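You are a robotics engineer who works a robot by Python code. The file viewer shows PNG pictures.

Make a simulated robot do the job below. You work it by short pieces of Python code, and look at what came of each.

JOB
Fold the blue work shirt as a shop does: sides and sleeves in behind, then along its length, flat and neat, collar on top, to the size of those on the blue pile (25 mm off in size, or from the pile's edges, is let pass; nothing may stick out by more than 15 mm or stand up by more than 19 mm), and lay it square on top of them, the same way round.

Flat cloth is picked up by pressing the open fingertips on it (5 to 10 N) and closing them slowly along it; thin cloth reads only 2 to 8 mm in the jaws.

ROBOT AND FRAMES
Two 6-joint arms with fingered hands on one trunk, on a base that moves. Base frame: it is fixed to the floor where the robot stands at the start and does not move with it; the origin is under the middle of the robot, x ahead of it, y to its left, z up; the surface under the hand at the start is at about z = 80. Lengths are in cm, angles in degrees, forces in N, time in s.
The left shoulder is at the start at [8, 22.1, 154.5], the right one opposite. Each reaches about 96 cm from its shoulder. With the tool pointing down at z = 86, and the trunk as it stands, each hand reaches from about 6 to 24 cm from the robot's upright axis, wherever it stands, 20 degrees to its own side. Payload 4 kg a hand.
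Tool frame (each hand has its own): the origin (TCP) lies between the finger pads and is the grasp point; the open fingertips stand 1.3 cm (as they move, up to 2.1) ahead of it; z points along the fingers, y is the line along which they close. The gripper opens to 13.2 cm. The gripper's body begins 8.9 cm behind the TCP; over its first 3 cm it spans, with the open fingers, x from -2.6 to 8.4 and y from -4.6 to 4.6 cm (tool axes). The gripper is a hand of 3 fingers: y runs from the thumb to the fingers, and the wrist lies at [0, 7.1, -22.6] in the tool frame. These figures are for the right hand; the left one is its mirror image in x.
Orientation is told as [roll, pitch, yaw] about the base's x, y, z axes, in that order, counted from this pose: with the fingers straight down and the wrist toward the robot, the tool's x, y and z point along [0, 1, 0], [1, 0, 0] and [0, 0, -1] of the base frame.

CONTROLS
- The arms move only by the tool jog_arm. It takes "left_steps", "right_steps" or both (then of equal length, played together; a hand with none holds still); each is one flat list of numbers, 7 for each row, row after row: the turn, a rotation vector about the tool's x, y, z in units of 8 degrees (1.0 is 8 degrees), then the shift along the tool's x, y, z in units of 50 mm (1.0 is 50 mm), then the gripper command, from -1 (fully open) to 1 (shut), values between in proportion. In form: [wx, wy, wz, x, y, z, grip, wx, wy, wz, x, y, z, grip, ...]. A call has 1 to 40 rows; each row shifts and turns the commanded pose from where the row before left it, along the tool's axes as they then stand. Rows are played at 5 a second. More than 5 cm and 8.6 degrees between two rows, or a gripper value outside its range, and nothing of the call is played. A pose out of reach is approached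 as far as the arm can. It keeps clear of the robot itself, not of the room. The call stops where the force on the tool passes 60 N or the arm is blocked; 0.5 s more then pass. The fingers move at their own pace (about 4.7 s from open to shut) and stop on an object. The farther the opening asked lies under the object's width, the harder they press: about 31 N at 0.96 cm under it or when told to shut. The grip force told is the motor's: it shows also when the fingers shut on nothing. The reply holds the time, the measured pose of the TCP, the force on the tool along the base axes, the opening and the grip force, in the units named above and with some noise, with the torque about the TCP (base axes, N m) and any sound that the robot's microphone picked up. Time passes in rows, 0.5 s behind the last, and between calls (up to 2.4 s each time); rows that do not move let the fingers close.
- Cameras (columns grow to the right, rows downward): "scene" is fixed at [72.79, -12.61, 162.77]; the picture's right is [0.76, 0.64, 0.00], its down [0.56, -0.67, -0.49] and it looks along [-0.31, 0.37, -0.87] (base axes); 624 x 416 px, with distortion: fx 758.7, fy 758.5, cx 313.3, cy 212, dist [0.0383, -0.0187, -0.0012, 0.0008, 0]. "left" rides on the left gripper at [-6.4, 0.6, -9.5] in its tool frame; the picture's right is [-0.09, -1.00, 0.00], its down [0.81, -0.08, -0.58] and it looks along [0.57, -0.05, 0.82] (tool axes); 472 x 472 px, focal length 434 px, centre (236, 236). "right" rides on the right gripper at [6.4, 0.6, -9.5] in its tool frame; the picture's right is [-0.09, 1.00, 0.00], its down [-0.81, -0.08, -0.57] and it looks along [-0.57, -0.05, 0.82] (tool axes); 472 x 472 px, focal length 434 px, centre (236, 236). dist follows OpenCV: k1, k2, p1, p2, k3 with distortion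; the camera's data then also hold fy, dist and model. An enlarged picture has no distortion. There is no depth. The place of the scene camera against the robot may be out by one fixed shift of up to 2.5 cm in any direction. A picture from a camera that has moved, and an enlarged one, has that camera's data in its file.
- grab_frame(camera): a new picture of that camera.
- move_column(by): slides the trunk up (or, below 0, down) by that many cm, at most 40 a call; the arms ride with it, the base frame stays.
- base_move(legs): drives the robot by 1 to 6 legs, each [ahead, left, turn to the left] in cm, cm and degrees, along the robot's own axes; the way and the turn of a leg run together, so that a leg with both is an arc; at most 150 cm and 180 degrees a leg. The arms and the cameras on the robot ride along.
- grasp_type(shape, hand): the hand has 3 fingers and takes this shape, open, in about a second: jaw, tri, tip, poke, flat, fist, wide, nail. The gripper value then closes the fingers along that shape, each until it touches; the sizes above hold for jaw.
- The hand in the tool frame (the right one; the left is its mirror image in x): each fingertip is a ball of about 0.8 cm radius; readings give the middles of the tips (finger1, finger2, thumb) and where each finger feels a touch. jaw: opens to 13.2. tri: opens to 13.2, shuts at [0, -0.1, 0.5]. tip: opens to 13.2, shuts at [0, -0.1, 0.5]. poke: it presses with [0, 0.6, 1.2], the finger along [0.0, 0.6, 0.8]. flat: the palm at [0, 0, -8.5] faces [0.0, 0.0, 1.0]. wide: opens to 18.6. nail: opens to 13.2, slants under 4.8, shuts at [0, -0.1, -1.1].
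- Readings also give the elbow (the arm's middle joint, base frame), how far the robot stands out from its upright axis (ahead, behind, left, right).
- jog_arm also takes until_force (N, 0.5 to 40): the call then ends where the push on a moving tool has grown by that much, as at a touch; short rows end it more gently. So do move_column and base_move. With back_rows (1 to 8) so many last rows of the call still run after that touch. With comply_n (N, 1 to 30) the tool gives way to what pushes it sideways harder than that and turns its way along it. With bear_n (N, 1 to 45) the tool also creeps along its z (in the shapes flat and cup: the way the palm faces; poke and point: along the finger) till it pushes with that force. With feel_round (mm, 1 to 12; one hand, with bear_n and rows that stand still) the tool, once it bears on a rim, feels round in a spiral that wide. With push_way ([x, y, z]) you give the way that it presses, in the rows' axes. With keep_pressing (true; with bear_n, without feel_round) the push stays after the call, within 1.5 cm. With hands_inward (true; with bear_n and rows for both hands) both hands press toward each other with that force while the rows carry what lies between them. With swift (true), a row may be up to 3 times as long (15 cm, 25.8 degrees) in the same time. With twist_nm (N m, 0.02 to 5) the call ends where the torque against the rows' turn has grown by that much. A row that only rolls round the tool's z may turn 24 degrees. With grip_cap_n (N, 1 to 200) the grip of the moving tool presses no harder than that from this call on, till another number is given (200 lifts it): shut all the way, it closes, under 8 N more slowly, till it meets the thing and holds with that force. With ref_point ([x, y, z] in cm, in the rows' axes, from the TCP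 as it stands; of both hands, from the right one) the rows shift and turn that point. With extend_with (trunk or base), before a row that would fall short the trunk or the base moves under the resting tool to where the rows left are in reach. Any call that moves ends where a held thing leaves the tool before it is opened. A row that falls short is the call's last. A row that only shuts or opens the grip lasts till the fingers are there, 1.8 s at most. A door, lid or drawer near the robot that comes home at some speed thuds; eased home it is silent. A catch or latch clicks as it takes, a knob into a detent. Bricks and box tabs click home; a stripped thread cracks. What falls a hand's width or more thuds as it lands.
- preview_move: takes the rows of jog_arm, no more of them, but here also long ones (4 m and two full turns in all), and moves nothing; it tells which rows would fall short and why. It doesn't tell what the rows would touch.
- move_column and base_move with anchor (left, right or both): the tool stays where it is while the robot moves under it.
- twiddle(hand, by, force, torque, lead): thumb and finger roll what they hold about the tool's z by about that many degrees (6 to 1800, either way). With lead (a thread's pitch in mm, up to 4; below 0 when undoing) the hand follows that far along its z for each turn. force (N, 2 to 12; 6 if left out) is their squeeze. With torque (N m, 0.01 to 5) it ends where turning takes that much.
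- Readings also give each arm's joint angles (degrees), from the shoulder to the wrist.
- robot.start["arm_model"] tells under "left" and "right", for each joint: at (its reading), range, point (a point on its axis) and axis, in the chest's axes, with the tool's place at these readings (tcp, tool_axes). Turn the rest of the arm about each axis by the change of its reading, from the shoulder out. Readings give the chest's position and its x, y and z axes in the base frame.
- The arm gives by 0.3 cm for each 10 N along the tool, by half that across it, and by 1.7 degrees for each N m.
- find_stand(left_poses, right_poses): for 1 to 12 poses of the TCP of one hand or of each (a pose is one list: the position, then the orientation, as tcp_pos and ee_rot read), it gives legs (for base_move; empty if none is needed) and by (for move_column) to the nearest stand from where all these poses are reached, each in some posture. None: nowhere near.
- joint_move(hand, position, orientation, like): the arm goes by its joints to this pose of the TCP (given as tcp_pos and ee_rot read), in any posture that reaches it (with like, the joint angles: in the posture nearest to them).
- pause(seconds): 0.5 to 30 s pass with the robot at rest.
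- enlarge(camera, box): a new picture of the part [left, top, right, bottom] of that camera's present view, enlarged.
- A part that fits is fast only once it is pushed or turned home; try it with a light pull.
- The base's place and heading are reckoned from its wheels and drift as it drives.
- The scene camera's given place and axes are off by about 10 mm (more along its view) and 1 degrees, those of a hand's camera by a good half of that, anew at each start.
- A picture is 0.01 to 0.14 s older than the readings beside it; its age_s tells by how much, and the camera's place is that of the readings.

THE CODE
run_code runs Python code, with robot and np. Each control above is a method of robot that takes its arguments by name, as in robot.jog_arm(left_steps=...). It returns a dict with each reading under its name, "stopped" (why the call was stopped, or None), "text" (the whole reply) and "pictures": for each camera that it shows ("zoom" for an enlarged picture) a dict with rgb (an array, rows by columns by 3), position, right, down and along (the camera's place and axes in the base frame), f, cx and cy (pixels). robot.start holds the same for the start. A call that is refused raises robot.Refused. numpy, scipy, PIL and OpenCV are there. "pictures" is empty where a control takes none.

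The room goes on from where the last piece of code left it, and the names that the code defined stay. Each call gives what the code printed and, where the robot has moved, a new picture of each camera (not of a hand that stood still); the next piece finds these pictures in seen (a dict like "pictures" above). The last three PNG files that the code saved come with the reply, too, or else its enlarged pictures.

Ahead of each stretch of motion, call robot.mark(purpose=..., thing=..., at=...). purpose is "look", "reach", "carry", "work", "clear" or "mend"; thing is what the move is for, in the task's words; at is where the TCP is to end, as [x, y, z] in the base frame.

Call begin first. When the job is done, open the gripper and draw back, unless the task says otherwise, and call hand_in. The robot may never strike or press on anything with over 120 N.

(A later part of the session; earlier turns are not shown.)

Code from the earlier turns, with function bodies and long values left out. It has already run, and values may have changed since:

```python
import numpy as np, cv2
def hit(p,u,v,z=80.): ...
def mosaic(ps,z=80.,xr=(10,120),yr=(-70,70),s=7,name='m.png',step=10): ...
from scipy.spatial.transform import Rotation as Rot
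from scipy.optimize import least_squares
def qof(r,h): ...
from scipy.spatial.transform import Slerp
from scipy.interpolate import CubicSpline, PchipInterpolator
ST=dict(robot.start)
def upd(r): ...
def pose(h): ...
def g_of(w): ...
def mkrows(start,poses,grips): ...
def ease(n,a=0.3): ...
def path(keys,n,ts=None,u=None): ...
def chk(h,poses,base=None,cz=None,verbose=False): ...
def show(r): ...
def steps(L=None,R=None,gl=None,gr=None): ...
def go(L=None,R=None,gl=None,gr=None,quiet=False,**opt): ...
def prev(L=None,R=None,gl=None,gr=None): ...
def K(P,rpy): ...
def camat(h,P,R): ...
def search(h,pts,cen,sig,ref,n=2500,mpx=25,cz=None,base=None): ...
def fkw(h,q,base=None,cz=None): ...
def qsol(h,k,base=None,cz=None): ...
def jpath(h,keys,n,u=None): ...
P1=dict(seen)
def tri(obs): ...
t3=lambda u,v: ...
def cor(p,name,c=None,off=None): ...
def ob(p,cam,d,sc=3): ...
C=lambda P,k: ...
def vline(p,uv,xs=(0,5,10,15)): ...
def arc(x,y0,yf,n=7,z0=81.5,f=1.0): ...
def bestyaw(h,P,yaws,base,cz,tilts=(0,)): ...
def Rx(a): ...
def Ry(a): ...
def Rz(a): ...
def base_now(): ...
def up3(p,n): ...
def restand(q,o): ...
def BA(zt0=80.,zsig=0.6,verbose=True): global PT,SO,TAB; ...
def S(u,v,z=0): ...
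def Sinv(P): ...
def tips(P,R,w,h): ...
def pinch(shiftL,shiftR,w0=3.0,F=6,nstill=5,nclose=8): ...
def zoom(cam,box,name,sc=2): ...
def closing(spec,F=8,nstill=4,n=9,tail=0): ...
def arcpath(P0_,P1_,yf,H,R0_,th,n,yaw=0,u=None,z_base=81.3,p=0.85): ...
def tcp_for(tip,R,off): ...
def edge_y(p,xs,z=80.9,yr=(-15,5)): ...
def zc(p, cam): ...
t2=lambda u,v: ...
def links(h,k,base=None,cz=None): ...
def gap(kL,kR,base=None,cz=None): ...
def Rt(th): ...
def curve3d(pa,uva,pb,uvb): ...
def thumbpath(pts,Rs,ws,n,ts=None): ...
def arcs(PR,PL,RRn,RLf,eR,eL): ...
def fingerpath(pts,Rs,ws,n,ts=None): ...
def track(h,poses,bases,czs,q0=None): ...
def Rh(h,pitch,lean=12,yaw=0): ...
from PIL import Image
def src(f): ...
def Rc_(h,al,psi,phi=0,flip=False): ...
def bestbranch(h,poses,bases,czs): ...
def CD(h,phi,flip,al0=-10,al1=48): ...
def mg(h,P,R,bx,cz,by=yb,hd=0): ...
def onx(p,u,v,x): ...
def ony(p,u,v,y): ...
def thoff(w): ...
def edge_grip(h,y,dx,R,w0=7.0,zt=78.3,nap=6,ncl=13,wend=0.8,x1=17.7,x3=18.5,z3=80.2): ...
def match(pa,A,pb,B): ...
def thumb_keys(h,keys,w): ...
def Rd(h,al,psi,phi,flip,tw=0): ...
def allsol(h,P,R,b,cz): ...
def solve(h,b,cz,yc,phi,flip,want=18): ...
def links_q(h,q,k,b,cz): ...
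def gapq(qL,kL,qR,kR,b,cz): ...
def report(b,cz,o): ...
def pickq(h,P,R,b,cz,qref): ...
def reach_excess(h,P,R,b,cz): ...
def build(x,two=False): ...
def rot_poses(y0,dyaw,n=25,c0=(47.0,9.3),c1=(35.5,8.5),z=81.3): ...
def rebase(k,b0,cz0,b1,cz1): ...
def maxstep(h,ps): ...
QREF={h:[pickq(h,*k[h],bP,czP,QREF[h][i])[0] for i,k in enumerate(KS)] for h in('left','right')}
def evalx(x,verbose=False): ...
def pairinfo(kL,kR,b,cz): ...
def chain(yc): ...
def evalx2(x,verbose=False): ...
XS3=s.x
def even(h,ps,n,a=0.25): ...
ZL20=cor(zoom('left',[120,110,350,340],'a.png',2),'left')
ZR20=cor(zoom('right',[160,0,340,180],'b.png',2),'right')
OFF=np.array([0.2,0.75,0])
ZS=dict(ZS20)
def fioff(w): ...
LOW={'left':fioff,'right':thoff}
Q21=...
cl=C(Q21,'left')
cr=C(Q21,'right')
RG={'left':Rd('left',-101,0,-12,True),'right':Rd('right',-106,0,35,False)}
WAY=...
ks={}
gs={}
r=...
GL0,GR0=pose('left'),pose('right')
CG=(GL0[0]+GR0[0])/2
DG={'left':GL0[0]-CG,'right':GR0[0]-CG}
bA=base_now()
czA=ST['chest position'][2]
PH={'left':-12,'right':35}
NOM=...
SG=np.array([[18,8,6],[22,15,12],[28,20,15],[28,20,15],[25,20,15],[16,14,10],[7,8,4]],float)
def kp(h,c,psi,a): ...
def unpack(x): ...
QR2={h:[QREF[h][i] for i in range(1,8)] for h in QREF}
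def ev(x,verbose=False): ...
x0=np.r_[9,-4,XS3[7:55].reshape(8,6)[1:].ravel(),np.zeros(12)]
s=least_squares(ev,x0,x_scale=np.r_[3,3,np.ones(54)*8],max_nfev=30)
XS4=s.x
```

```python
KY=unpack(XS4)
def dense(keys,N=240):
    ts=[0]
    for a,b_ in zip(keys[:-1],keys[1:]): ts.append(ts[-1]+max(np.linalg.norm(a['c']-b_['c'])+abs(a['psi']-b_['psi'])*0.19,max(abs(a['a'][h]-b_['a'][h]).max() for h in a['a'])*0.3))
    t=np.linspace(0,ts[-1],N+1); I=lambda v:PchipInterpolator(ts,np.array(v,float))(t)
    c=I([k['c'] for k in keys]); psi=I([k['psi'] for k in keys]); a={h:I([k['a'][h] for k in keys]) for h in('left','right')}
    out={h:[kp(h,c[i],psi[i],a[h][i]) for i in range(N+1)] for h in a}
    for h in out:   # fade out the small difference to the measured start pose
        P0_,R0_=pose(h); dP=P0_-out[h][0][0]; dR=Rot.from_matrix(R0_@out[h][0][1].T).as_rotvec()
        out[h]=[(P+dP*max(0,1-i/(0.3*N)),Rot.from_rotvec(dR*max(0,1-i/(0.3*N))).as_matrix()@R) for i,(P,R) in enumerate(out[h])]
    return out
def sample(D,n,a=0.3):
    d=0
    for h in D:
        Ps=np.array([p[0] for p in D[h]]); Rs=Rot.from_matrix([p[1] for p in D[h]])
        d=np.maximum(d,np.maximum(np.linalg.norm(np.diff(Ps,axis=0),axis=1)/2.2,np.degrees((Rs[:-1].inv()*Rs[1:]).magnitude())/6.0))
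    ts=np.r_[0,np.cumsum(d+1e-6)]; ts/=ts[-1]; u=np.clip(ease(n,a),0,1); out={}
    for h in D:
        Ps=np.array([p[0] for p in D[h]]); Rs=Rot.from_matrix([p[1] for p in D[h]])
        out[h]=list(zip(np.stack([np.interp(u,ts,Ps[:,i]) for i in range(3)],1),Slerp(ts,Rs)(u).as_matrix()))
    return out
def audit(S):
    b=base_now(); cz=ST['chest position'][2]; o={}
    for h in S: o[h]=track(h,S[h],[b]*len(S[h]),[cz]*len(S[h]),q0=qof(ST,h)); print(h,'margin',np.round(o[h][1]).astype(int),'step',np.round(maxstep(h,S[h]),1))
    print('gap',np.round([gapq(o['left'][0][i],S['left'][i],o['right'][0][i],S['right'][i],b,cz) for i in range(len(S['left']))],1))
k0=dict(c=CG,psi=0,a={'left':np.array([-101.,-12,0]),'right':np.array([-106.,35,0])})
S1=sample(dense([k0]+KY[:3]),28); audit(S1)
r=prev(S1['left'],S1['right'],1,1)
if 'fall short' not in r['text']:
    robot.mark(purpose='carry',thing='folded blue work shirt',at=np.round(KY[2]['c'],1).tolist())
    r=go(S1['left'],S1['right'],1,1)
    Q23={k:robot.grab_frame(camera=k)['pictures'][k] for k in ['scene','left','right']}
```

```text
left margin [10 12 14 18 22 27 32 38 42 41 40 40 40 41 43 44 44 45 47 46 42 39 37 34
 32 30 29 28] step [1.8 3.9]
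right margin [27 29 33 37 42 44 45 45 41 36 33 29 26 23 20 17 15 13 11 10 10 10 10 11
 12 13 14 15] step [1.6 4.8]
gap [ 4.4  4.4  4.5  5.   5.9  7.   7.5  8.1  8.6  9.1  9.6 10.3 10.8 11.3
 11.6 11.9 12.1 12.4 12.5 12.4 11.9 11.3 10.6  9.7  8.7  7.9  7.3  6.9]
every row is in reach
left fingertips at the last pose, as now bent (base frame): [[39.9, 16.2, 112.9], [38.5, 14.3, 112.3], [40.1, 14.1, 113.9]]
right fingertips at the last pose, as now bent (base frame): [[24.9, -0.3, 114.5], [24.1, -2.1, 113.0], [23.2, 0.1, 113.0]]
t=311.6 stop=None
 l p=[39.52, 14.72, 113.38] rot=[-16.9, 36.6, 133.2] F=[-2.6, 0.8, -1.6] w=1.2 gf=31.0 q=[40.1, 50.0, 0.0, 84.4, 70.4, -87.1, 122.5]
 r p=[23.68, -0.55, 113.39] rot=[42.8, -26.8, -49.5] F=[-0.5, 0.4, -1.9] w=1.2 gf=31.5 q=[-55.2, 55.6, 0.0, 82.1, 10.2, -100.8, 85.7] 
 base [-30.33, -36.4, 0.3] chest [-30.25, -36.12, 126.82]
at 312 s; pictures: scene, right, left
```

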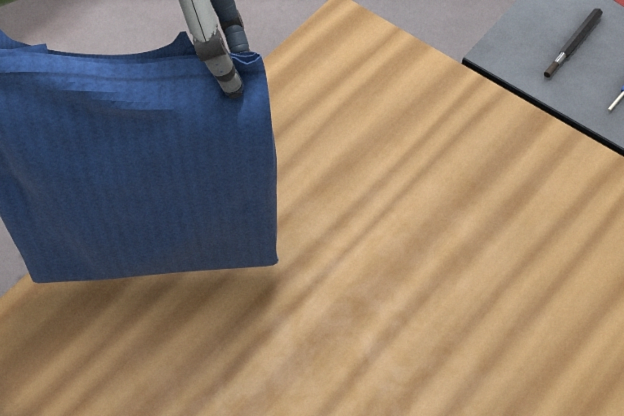

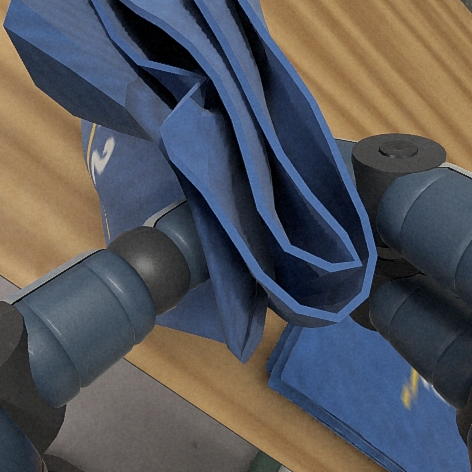

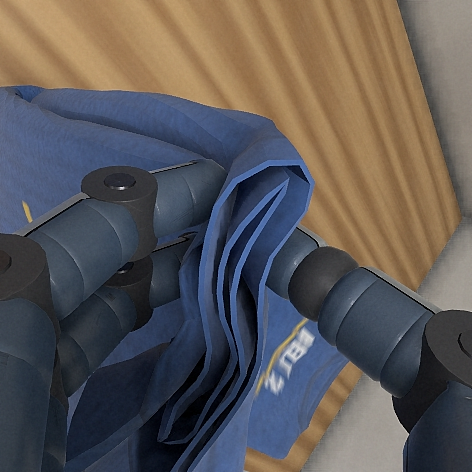

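```python
robot.mark(purpose='carry',thing='folded blue work shirt',at=[41.8,1.6,113.4])
r=upd(robot.base_move(legs=[[9.9,-5.6,0]])); show(r)
Q24={k:robot.grab_frame(camera=k)['pictures'][k] for k in ['scene','left','right']}
for k,nm in (('left','a.png'),('right','b.png')): Image.fromarray((255*(Q24[k]['rgb']/255.)**0.7).astype(np.uint8)).resize((944,944),Image.BICUBIC).save(nm)
mosaic([C(Q24,'left'),C(Q24,'right')],85.5,(18,62),(-62,-10),18,'m.png',5)
```

```text
t=313.8 stop=None
 l p=[49.02, 9.45, 113.41] rot=[-17.4, 36.7, 133.2] F=[-2.7, 0.9, -1.7] w=1.18 gf=30.7 q=[40.1, 49.8, 0.0, 84.6, 70.4, -86.9, 122.2]
 r p=[33.26, -5.86, 113.47] rot=[43.1, -26.7, -49.5] F=[-0.5, 0.5, -1.7] w=1.2 gf=31.1 q=[-55.2, 55.6, 0.0, 82.2, 10.3, -100.6, 85.7] 
 base [-20.8, -42.25, 0.6] chest [-20.6, -41.61, 126.82]
at 316 s; pictures: scene, right, left, a.png, b.png, m.png
```

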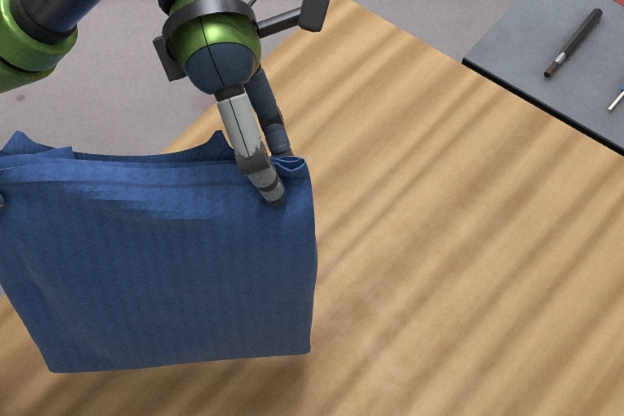

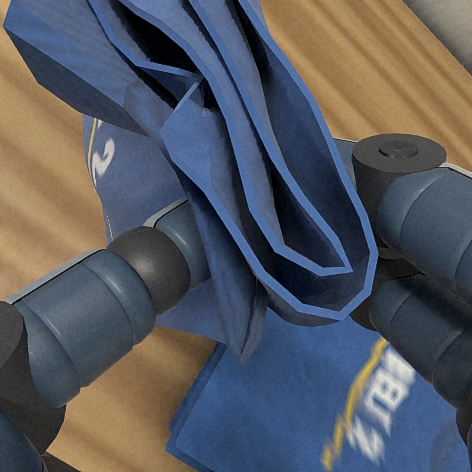

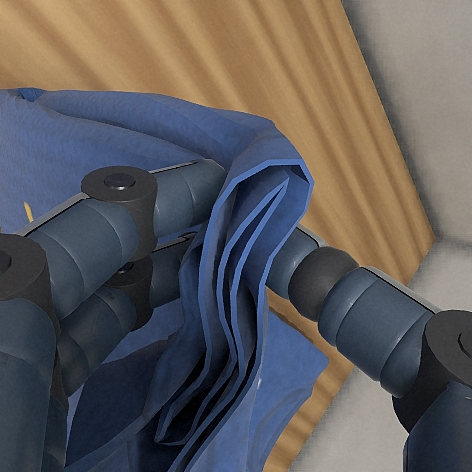

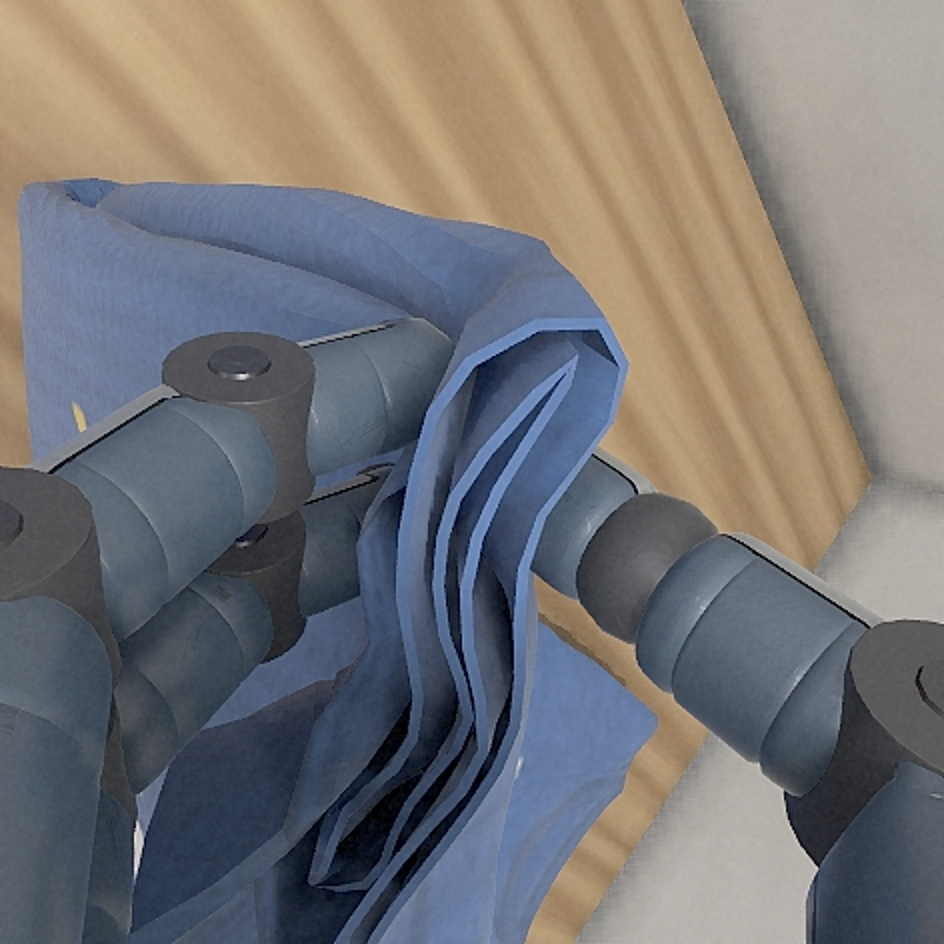

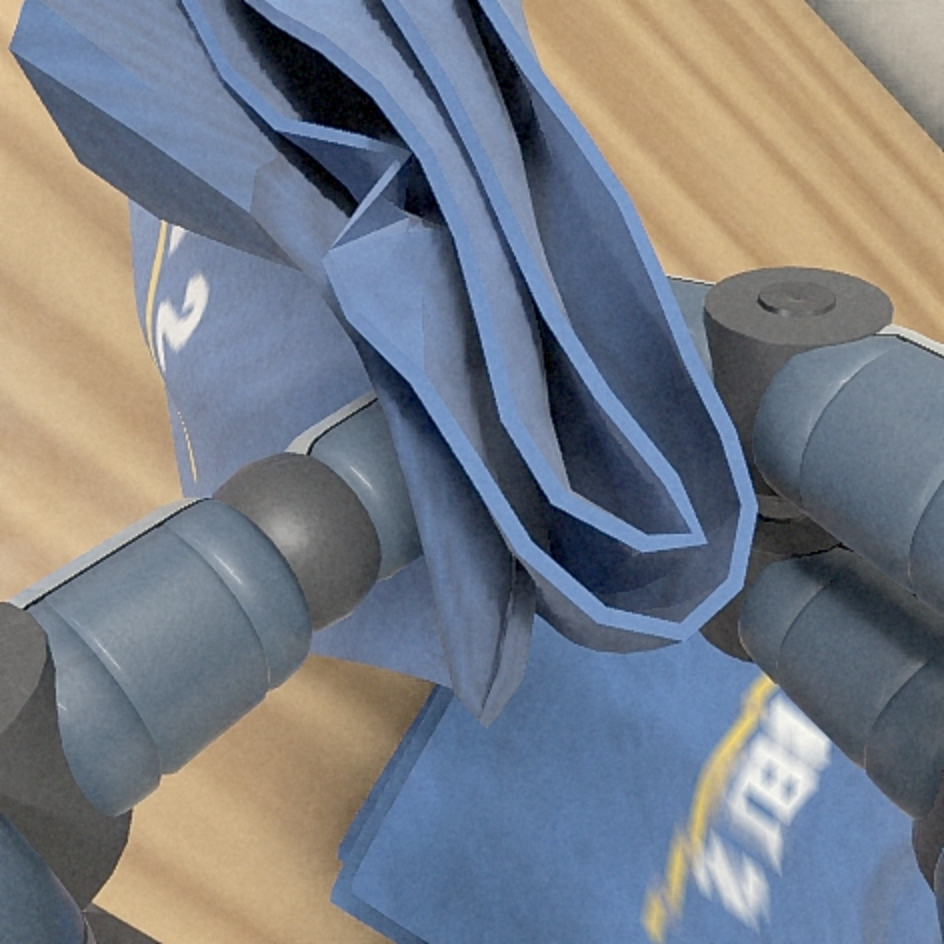

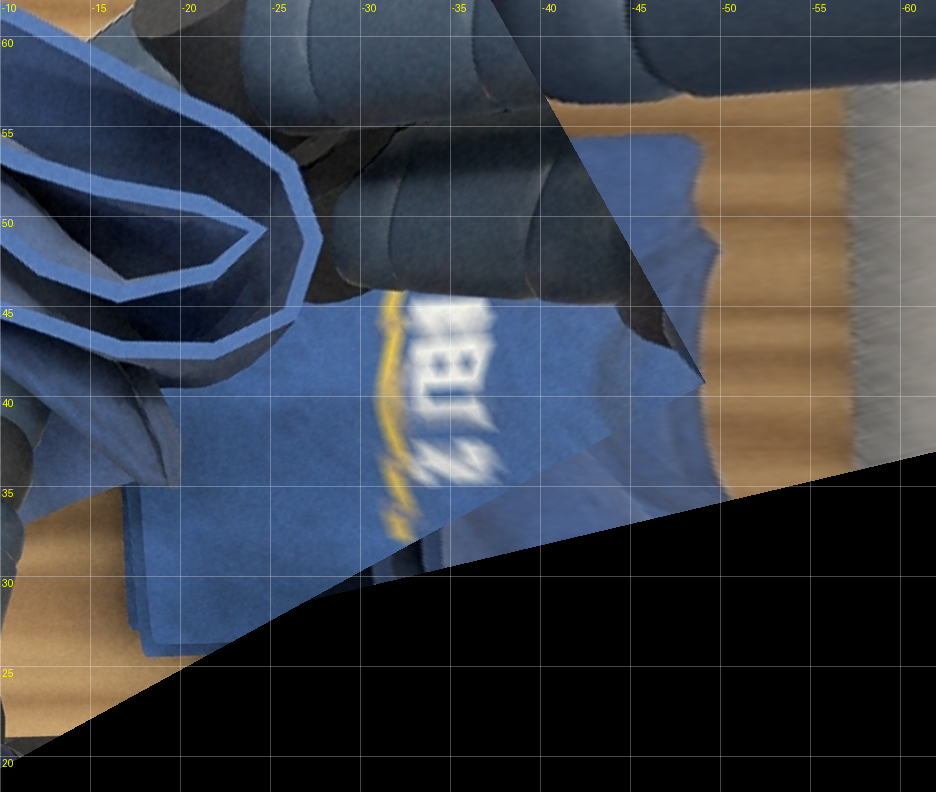

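```python
t25=lambda u,v:np.array([(u+.5)/2.5-.5,(v+.5)/2.5-.5])
p1=C(P1,'right'); cl=C(Q24,'left'); cr=C(Q24,'right'); cl3=C(Q23,'left'); cr3=C(Q23,'right')
obs={'logo near end':[(p1,t25(616,912),0),(cr,t2(652,938),1)],
     'near fold corner':[(p1,t25(366,1080),0),(cr,t2(352,893),1),(cr3,(281,376),1)],
     'far tip':[(p1,t25(1043,471),0),(cl,t2(622,790),1)],
     'far shoulder':[(p1,t25(998,376),0),(cl,t2(656,718),1)]}
zs={'logo near end':85.6}
for off in ([0.8,1.0,0],):
    pp=dict(p1); pp['position']=p1['position']+np.array(off)
    for k,o in obs.items(): print(k,tri([(pp if i==0 else p,uv) for p,uv,i in o]))
print('table front',np.round(hit(cr,*t2(95,908),80.1),1),np.round(hit(cr3,20,288,80.1),1),np.round(hit(cr3,255,450,80.1),1),'table right',np.round(hit(cl,*t2(870,482),80.1),1),np.round(hit(cl,*t2(580,940),80.1),1))
cs=C(Q24,'scene')
for nm,uv,xy in (('L bottom',(309,351),None),('R bottom',(50,371),None)): print(nm,[np.round(hit(cs,*uv,z_),1).tolist() for z_ in (81,82,83,84)])
cs2=dict(cs); cs2['position']=cs['position']+OFF
print('L bottom tri',tri([(cs2,(309,351)),(cl,t2(22,190))]))
```

```text
logo near end (array([ 31.93051946, -32.19743304,  85.57788852]), [[1.9, 0.7], [-1.8, -2.2]])
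near fold corner (array([ 26.32807442, -18.81222497,  85.13383482]), [[0.0, 0.2], [0.3, -1.7], [-0.1, 1.3]])
far tip (array([ 48.15691955, -53.52434442,  83.85428575]), [[-2.4, -1.8], [0.8, 1.7]])
far shoulder (array([ 54.36246687, -49.55163451,  85.05533294]), [[-3.9, -3.0], [1.1, 2.6]])
table front [ 19.7 -11.5  80.1] [19.4  4.4 80.1] [ 19.9 -23.1  80.1] table right [ 90.9 -67.1  80.1] [ 34.7 -69.3  80.1]
L bottom [[52.0, 8.5, 81.0], [52.2, 8.3, 82.0], [52.5, 8.0, 83.0], [52.7, 7.8, 84.0]]
R bottom [[31.3, -11.9, 81.0], [31.8, -11.9, 82.0], [32.3, -11.9, 83.0], [32.8, -11.9, 84.0]]
L bottom tri (array([51.84144203,  9.54638395, 79.76304532]), [[-0.7, 0.0], [-0.1, -0.8]])
at 316 s; pictures: none, as the robot has not moved
```

```python
bA=base_now(); czA=ST['chest position'][2]
cN=(pose('left')[0]+pose('right')[0])/2; dN=pose('left')[0]-pose('right')[0]; psiN=np.degrees(np.arctan2(dN[1],dN[0])-np.arctan2(DG['left'][1],DG['left'][0])); print(cN,psiN,np.linalg.norm(dN))
kN=dict(c=cN,psi=psiN,a=KY[2]['a'])
NOM2=[((40.1,-10,113.8),-87,-12),((40.1,-22.5,112.6),-89,0),((40.2,-38,100.8),-89,22),((40.4,-46.8,88.6),-89,54)]
def unpack2(x):
    dv=x.reshape(4,2,3)
    return [dict(c=np.array(c,float),psi=psi,a={h:np.array([a0,PH[h],0])+dv[i,j] for j,h in enumerate(('left','right'))}) for i,(c,psi,a0) in enumerate(NOM2)]
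def ev2(x,verbose=False):
    r=[];qs=[np.r_[qof(ST,'left'),qof(ST,'right')]]; ks=unpack2(x)
    for i,k in enumerate(ks):
        q={};m={};kk={}
        for h in('left','right'):
            kk[h]=kp(h,k['c'],k['psi'],k['a'][h]); q[h],m[h]=pickq(h,*kk[h],bA,czA,QR2[h][i+3])
            r+=[max(0,reach_excess(h,*kk[h],bA,czA)-68.5)*2,max(0,15-m[h])/3]
            if q[h] is None: q[h]=QR2[h][i+3]
        g=gapq(q['left'],kk['left'],q['right'],kk['right'],bA,czA); r.append(max(0,3.5-g)*1.2); qs.append(np.r_[q['left'],q['right']])
        if verbose: print(i,np.round(k['a']['left']),np.round(q['left']).astype(int),round(m['left']),np.round(k['a']['right']),np.round(q['right']).astype(int),round(m['right']),'gap',round(g,1))
    return np.array(r+list((x.reshape(4,2,3)/SG[3:,None,:]).ravel()*0.8)+list((np.diff(np.array(qs),axis=0)/90).ravel()))
s=least_squares(ev2,XS4[2:44].reshape(7,6)[3:].ravel(),x_scale=8.,max_nfev=30); ev2(s.x,True); KY2=unpack2(s.x)
S2=sample(dense([kN]+KY2),40,0.2); audit(S2)
print([np.round((a[0]+b_[0])/2,1).tolist() for a,b_ in zip(S2['left'],S2['right'])][::3])
r=prev(S2['left'],S2['right'],1,1)
```

```text
[ 41.14    1.795 113.44 ] -47.23584970176749 21.972193791244425
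0 [-47. -26.   4.] [ 28  48  81  91 -91 111] 24 [-3. 34.  4.] [-56  53  93   5 -98 129] 17 gap 3.4
1 [-28. -21.   1.] [  13   50   87   73 -100  117] 15 [10. 35.  3.] [ -45   38  120   15 -100  132] 15 gap 3.4
2 [  3. -19.   2.] [ -13   46   84   32 -101  113] 14 [28. 28.  4.] [-14  10 132  55 -86 123] 15 gap 3.4
3 [ 47. -25.  -2.] [-34  51  48 -13 -85 104] 30 [53. 34.  0.] [  6 -12 117  93 -70  83] 30 gap 4.2
left margin [28 29 29 28 28 27 26 25 24 23 23 23 24 23 21 20 18 16 15 14 13 13 13 13
 13 13 13 14 14 15 16 17 18 20 22 24 25 27 29 30] step [1.9 5.2]
right margin [15 15 15 16 16 17 17 18 18 18 18 17 17 16 16 15 15 15 15 15 16 17 17 16
 15 14 14 14 14 15 16 17 19 20 22 24 26 28 29 30] step [1.9 5. ]
gap [6.7 6.4 6.  5.5 5.  4.4 4.  3.5 3.2 3.  3.  3.2 3.6 3.7 3.7 3.6 3.5 3.5
 3.4 3.4 3.4 3.4 3.3 3.3 3.3 3.3 3.4 3.4 3.4 3.4 3.4 3.5 3.6 3.7 3.7 3.8
 3.8 4.  4.1 4.2]
[[41.1, 1.6, 113.5], [40.8, 0.1, 113.6], [40.5, -2.7, 113.7], [40.2, -6.5, 113.8], [40.1, -11.4, 113.8], [40.1, -16.9, 113.4], [40.1, -22.5, 112.6], [40.1, -27.8, 110.3], [40.1, -32.2, 106.7], [40.2, -36.3, 102.6], [40.2, -40.2, 98.4], [40.3, -43.4, 94.1], [40.4, -45.7, 90.5], [40.4, -46.8, 88.6]]
every row is in reach
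left fingertips at the last pose, as now bent (base frame): [[52.7, -45.9, 89.4], [50.5, -45.1, 88.8], [51.4, -46.9, 87.9]]
right fingertips at the last pose, as now bent (base frame): [[30.6, -48.1, 88.1], [28.6, -47.1, 87.2], [29.5, -46.7, 89.2]]
at 317 s; pictures: scene
```

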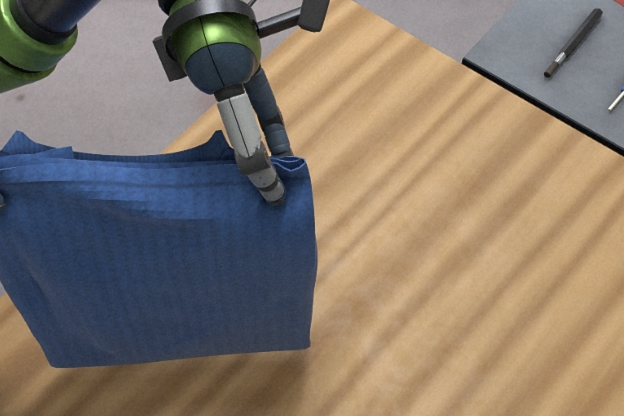

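```python
robot.mark(purpose='carry',thing='folded blue work shirt',at=[40.4,-46.8,88.6])
r=go(S2['left'],S2['right'],1,1)
Q25={k:robot.grab_frame(camera=k)['pictures'][k] for k in ['scene','left','right']}
for k,nm in (('left','a.png'),('right','b.png')): Image.fromarray((255*(Q25[k]['rgb']/255.)**0.7).astype(np.uint8)).resize((944,944),Image.BICUBIC).save(nm)
```

```text
t=326.4 stop=None
 l p=[51.37, -46.4, 88.56] rot=[-25.2, -46.6, 88.6] F=[-0.6, 1.9, 0.0] w=1.14 gf=31.1 q=[-34.1, 49.5, 0.0, 51.0, -13.1, -86.1, 104.0]
 r p=[29.46, -47.46, 88.58] rot=[34.1, 53.1, -89.2] F=[1.3, 0.7, 1.0] w=1.16 gf=31.3 q=[5.7, -12.3, 0.0, 116.8, 92.8, -69.2, 82.7] 
 base [-20.81, -42.25, 0.6] chest [-20.63, -42.11, 126.82]
at 326 s; pictures: scene, right, left, a.png, b.png
```

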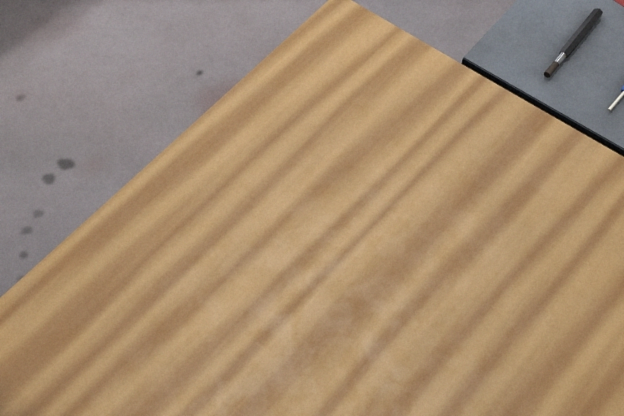

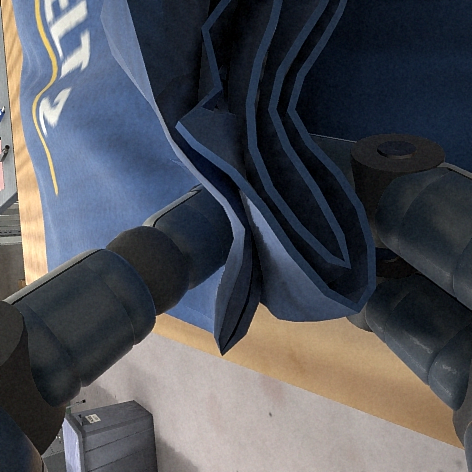

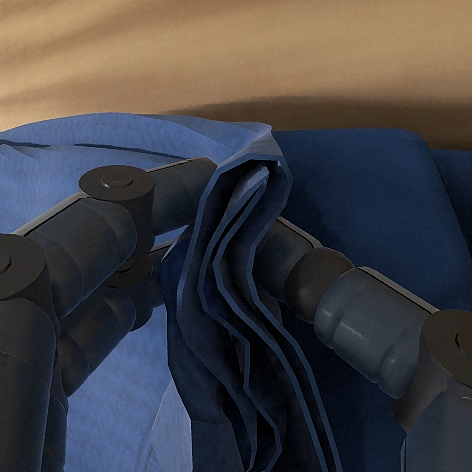

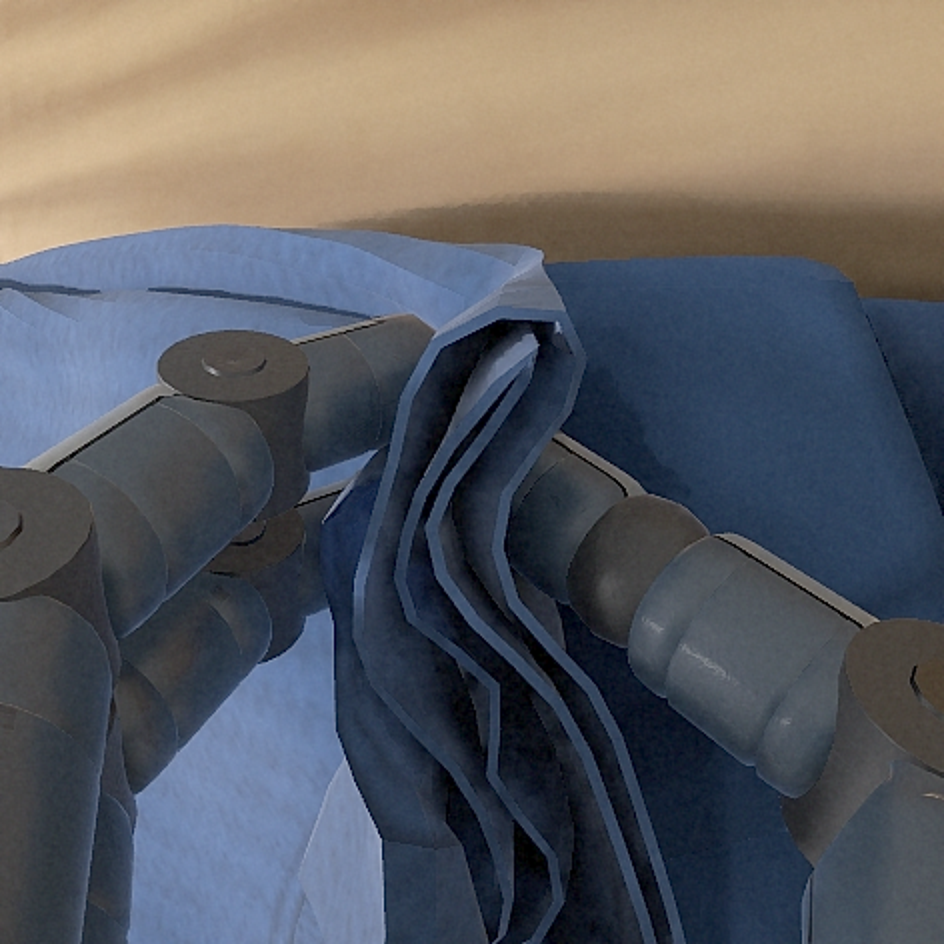

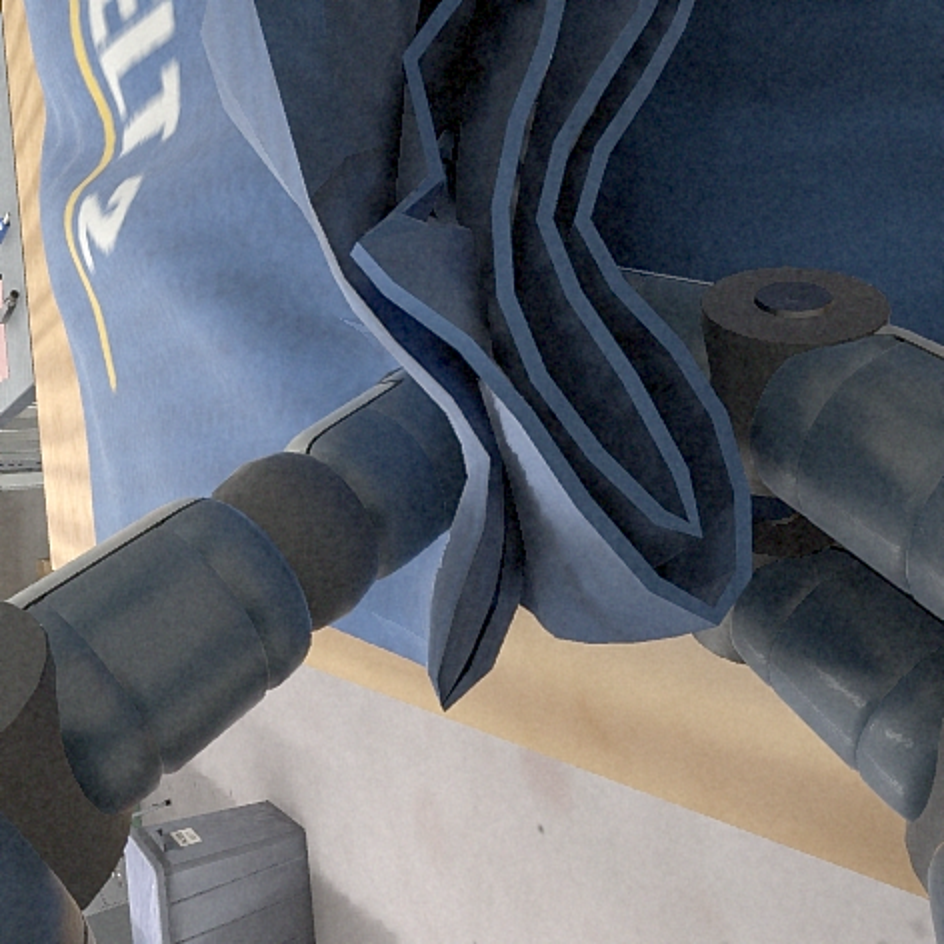

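```python
cl=C(Q25,'left'); cr=C(Q25,'right'); print(np.round(cl['position'],1),np.round(cl['along'],2),np.round(cr['position'],1),np.round(cr['along'],2))
print('pile far edge',[np.round(hit(cl,*t2(*uv),85.0),1).tolist() for uv in [(560,262),(800,258),(850,280),(900,400),(940,490)]])
print('packet far edge',[np.round(hit(cl,*t2(*uv),z_),1).tolist() for uv,z_ in [((0,265),87),((225,226),86.5),((400,235),86.5),((540,250),87)]])
print('near edge',[np.round(hit(cr,*t2(*uv),86.8),1).tolist() for uv in [(315,630),(425,665)]])
for z_ in (87,88,89): print('fold silhouette',z_,[np.round(hit(cr,*t2(*uv),z_),1).tolist() for uv in [(95,530),(85,410),(45,250),(45,140),(25,10)]])
print('logo line',[np.round(hit(cr,*t2(*uv),87.8),1).tolist() for uv in [(113,388),(70,220),(110,140),(75,20)]])
print('table front',np.round(hit(cr,*t2(310,667),80.1),1),np.round(hit(cr,*t2(920,893),80.1),1))
mosaic([cr,cl],87.5,(18,62),(-62,-10),18,'m.png',5)
z=robot.enlarge(camera='scene',box=[0,300,200,416])
```

```text
[ 53.2 -54.5  97.1] [-0.15  0.68 -0.72] [ 29.5 -55.7  94.6] [-0.04  0.83 -0.56]
pile far edge [[54.6, -44.8, 85.0], [54.6, -49.0, 85.0], [54.3, -49.7, 85.0], [52.8, -50.6, 85.0], [51.7, -51.2, 85.0]]
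packet far edge [[54.3, -23.1, 87.0], [55.2, -36.2, 86.5], [54.9, -42.2, 86.5], [54.5, -46.0, 87.0]]
near edge [[25.4, -37.0, 86.8], [25.4, -42.0, 86.8]]
fold silhouette 87 [[26.6, -12.6, 87.0], [32.1, -12.6, 87.0], [41.0, -5.3, 87.0], [45.8, -8.1, 87.0], [53.4, -5.4, 87.0]]
fold silhouette 88 [[26.9, -18.2, 88.0], [31.8, -18.3, 88.0], [39.5, -11.9, 88.0], [43.7, -14.3, 88.0], [50.3, -12.0, 88.0]]
fold silhouette 89 [[27.3, -23.9, 89.0], [31.4, -23.9, 89.0], [38.0, -18.5, 89.0], [41.5, -20.6, 89.0], [47.1, -18.6, 89.0]]
logo line [[32.2, -22.7, 87.8], [39.5, -17.3, 87.8], [40.2, -25.3, 87.8], [45.7, -21.4, 87.8]]
table front [ 20.1 -20.1  80.1] [ 20.9 -47.2  80.1]
at 326 s; pictures: m.png
```

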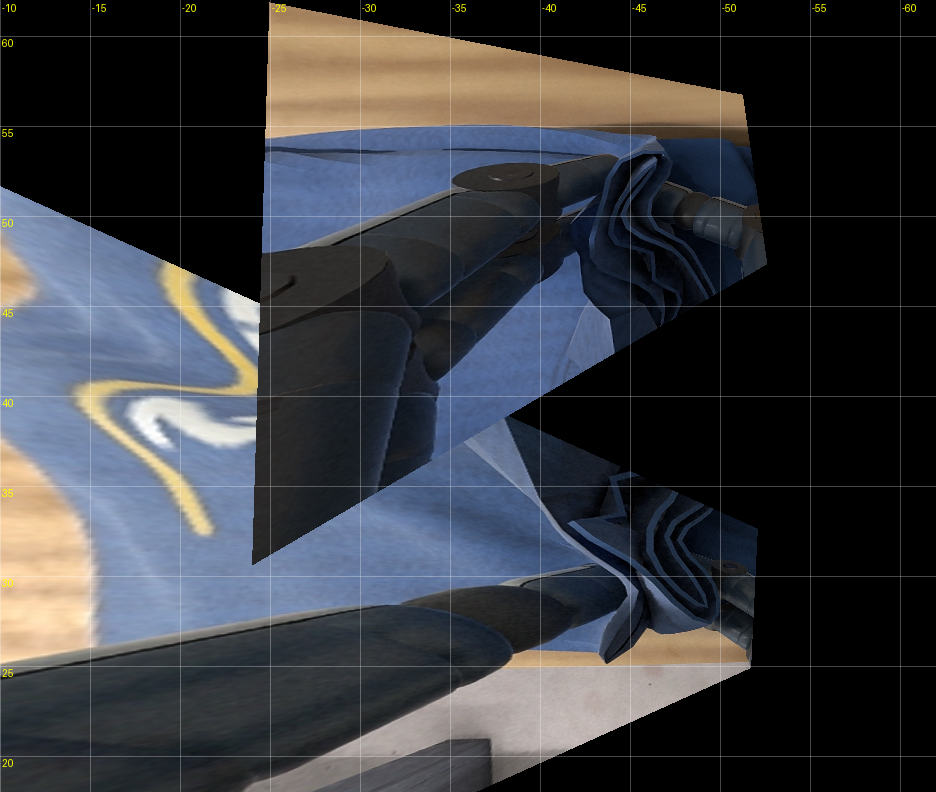

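```python
kA=dict(c=(pose('left')[0]+pose('right')[0])/2,psi=-89,a=KY2[-1]['a'])
kB=dict(c=np.array([40.4,-48.0,88.5]),psi=-89,a={'left':np.array([68.,-20,0]),'right':np.array([70.,35,0])})
S3=sample(dense([kA,kB]),7); audit(S3)
for h in S3:
    q=track(h,S3[h],[base_now()]*7,[czA]*7,q0=qof(ST,h))[0][-1]; print(h,np.round(q),np.round(links_q(h,q,S3[h][-1],base_now(),czA)[1:],1))
r=prev(S3['left'],S3['right'],1,1)
if 'fall short' not in r['text']:
    robot.mark(purpose='carry',thing='folded blue work shirt',at=[40.4,-48,88.5])
    r=go(S3['left'],S3['right'],1,1)
    Q26={k:robot.grab_frame(camera=k)['pictures'][k] for k in ['left','right']}
    for k,nm in (('left','a.png'),('right','b.png')): Image.fromarray((255*(Q26[k]['rgb']/255.)**0.7).astype(np.uint8)).resize((944,944),Image.BICUBIC).save(nm)
```

```text
left margin [ 30  25  13 -99 -99 -99 -99] step [0.2 3.7]
right margin [31 33 34 36 37 39 40] step [0.2 2.8]
gap [4.3 5.  6.3 nan nan nan nan]
left [nan nan nan nan nan nan] [[nan nan nan]
 [nan nan nan]]
right [  9. -12. 107. 112. -70.  75.] [[-17.2 -63.5  88.9]
 [ 16.8 -68.5  88.2]]
left hand would fall short: row 5, 6 (row 5: the arm is stretched; short by 0.2 cm and 3.0 degrees; no clear posture reaches the last pose from here; it does with the base 7.1 cm ahead and -7.1 to the left; it does with the tool turned by [-20.0, -2.0, -22.0] degrees about the base axes; with extend_with the robot looks for a place from which the rows are in reach)
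left fingertips at the last pose, as now bent (base frame): [[52.7, -47.1, 89.5], [50.4, -46.4, 89.2], [51.4, -47.8, 88.0]]
right fingertips at the last pose, as now bent (base frame): [[30.5, -49.0, 87.8], [28.5, -47.7, 87.3], [29.4, -47.9, 89.3]]
at 326 s; pictures: scene
```

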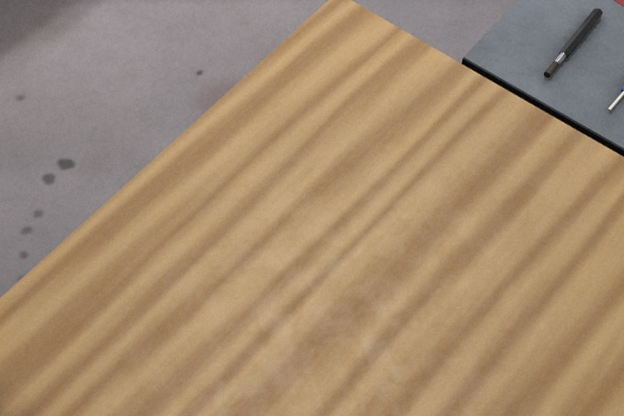

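```python
def rel_poses(aL=66,aR=68):
    out=[{h:pose(h) for h in('left','right')}]
    kB=dict(c=np.array([40.4,-48.0,88.5]),psi=-89,a={'left':np.array([aL,-20.,0]),'right':np.array([aR,35.,0])})
    out.append({h:kp(h,kB['c'],kB['psi'],kB['a'][h]) for h in('left','right')})
    out.append({h:(out[1][h][0]+np.array([0,-8,1.7]),out[1][h][1]) for h in('left','right')})
    return out
RP=rel_poses(); qL0,qR0=qof(ST,'left'),qof(ST,'right'); res=[]
for cz in (126.8,):
  for bx in (-20.6,-17,-14,-11,-8):
    for by in (-42,-46,-50,-54):
        b=(bx,by,0.3); o=[]
        for k in RP:
            qL,mL=pickq('left',*k['left'],b,cz,qL0); qR,mR=pickq('right',*k['right'],b,cz,qR0)
            o.append((round(mL),round(mR),round(float(gapq(qL,k['left'],qR,k['right'],b,cz)),1)) if qL is not None and qR is not None else None)
        print(cz,b,o)
```

```text
126.8 (-20.6, -42, 0.3) [(29, 30, 4.0), None, None]
126.8 (-20.6, -46, 0.3) [(26, 30, 2.5), None, None]
126.8 (-20.6, -50, 0.3) [(23, 31, 1.2), (15, 38, 4.9), None]
126.8 (-20.6, -54, 0.3) [(21, 32, -0.2), (24, 37, 1.9), None]
126.8 (-17, -42, 0.3) [(23, 26, 3.1), None, None]
126.8 (-17, -46, 0.3) [(21, 25, 1.7), (21, 33, 4.6), None]
126.8 (-17, -50, 0.3) [(19, 26, 0.5), (19, 34, 1.8), None]
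126.8 (-17, -54, 0.3) [(17, 27, -0.9), (17, 35, -0.3), (21, 31, 3.5)]
126.8 (-14, -42, 0.3) [(19, 22, 2.5), (20, 31, 5.4), None]
126.8 (-14, -46, 0.3) [(17, 22, 1.2), (17, 30, 2.6), None]
126.8 (-14, -50, 0.3) [(15, 22, 0.0), (14, 30, 0.4), (20, 28, 4.4)]
126.8 (-14, -54, 0.3) [(14, 24, -1.4), (13, 31, -1.4), (15, 27, 1.6)]
126.8 (-11, -42, 0.3) [(16, 19, 2.1), (16, 28, 3.6), None]
126.8 (-11, -46, 0.3) [(14, 19, 0.9), (12, 27, 1.3), (19, 26, 5.6)]
126.8 (-11, -50, 0.3) [(12, 19, -0.4), (10, 27, -0.6), (13, 25, 2.6)]
126.8 (-11, -54, 0.3) [(11, 21, -1.8), (9, 28, -2.3), (10, 24, 0.3)]
126.8 (-8, -42, 0.3) [(13, 16, 1.9), (11, 25, 2.4), (8, 19, 7.3)]
126.8 (-8, -46, 0.3) [(11, 16, 0.7), (8, 24, 0.4), (13, 23, 4.0)]
126.8 (-8, -50, 0.3) [(10, 16, -0.7), (7, 25, -1.4), (9, 22, 1.5)]
126.8 (-8, -54, 0.3) [(9, 18, -2.1), (6, 26, -2.9), (6, 22, -0.5)]
at 326 s; pictures: none, as the robot has not moved
```

```python
robot.mark(purpose='carry',thing='folded blue work shirt',at=[40.4,-48,88.5])
r=upd(robot.base_move(legs=[[7.4,-6.0,0]],anchor='both')); show(r); print(r['text'][:300])
cN=(pose('left')[0]+pose('right')[0])/2
kA=dict(c=cN,psi=-89,a=KY2[-1]['a'])
kB=dict(c=np.array([40.4,-48.0,88.5]),psi=-89,a={'left':np.array([66.,-20,0]),'right':np.array([68.,35,0])})
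S3=sample(dense([kA,kB]),7); audit(S3)
r=prev(S3['left'],S3['right'],1,1)
if 'fall short' not in r['text']:
    r=go(S3['left'],S3['right'],1,1)
Q26={k:robot.grab_frame(camera=k)['pictures'][k] for k in ['left','right']}
for k,nm in (('left','a.png'),('right','b.png')): Image.fromarray((255*(Q26[k]['rgb']/255.)**0.7).astype(np.uint8)).resize((944,944),Image.BICUBIC).save(nm)
```

```text
t=328.9 stop=stopped in leg 1: the robot was blocked (the scanner: something stands in the base's way); the commanded pose is now the measured one
 l p=[51.44, -46.4, 88.58] rot=[-25.2, -46.6, 88.6] F=[-0.2, 1.3, -0.2] w=1.14 gf=30.5 q=[-34.0, 48.1, 0.0, 53.6, -13.1, -87.3, 103.7]
 r p=[29.44, -47.44, 88.57] rot=[34.1, 53.1, -89.2] F=[1.7, 0.5, 1.1] w=1.16 gf=31.0 q=[5.0, -13.2, 0.0, 117.5, 92.7, -68.6, 82.5] 
 base [-20.64, -42.36, 0.5] chest [-20.11, -42.49, 126.82]
clock: 328.9
left_tcp_pos: [51.44, -46.4, 88.58]
left_ee_rot: [-25.2, -46.6, 88.6]
left_wrist_force: [-0.2, 1.3, -0.2]
left_moment: [-0.1, -0.06, -0.09]
left_gripper_width: 1.14
left_grip_force: 30.5
left_shape: jaw
left_fingertips: [[-1.23, 1.11, 0.51], [1.27, 1.08, 0.38], [-0.05, -0.68, 0.01]]
lef
left margin [ 28  29  21 -99 -99 -99 -99] step [0.2 3.4]
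right margin [30 32 33 34 36 37 38] step [0.2 2.4]
gap [4.  4.4 5.3 nan nan nan nan]
left hand would fall short: row 6 (row 6: the arm is stretched; short by 0.2 cm and 3.0 degrees; the last pose is in reach with the trunk moved by -15.0 cm; with extend_with the robot looks for a place from which the rows are in reach)
left fingertips at the last pose, as now bent (base frame): [[52.7, -47.0, 89.5], [50.4, -46.4, 89.2], [51.4, -47.8, 88.0]]
right fingertips at the last pose, as now bent (base frame): [[30.5, -49.0, 87.8], [28.6, -47.8, 87.3], [29.4, -47.9, 89.3]]
at 329 s; pictures: scene, a.png, b.png
```

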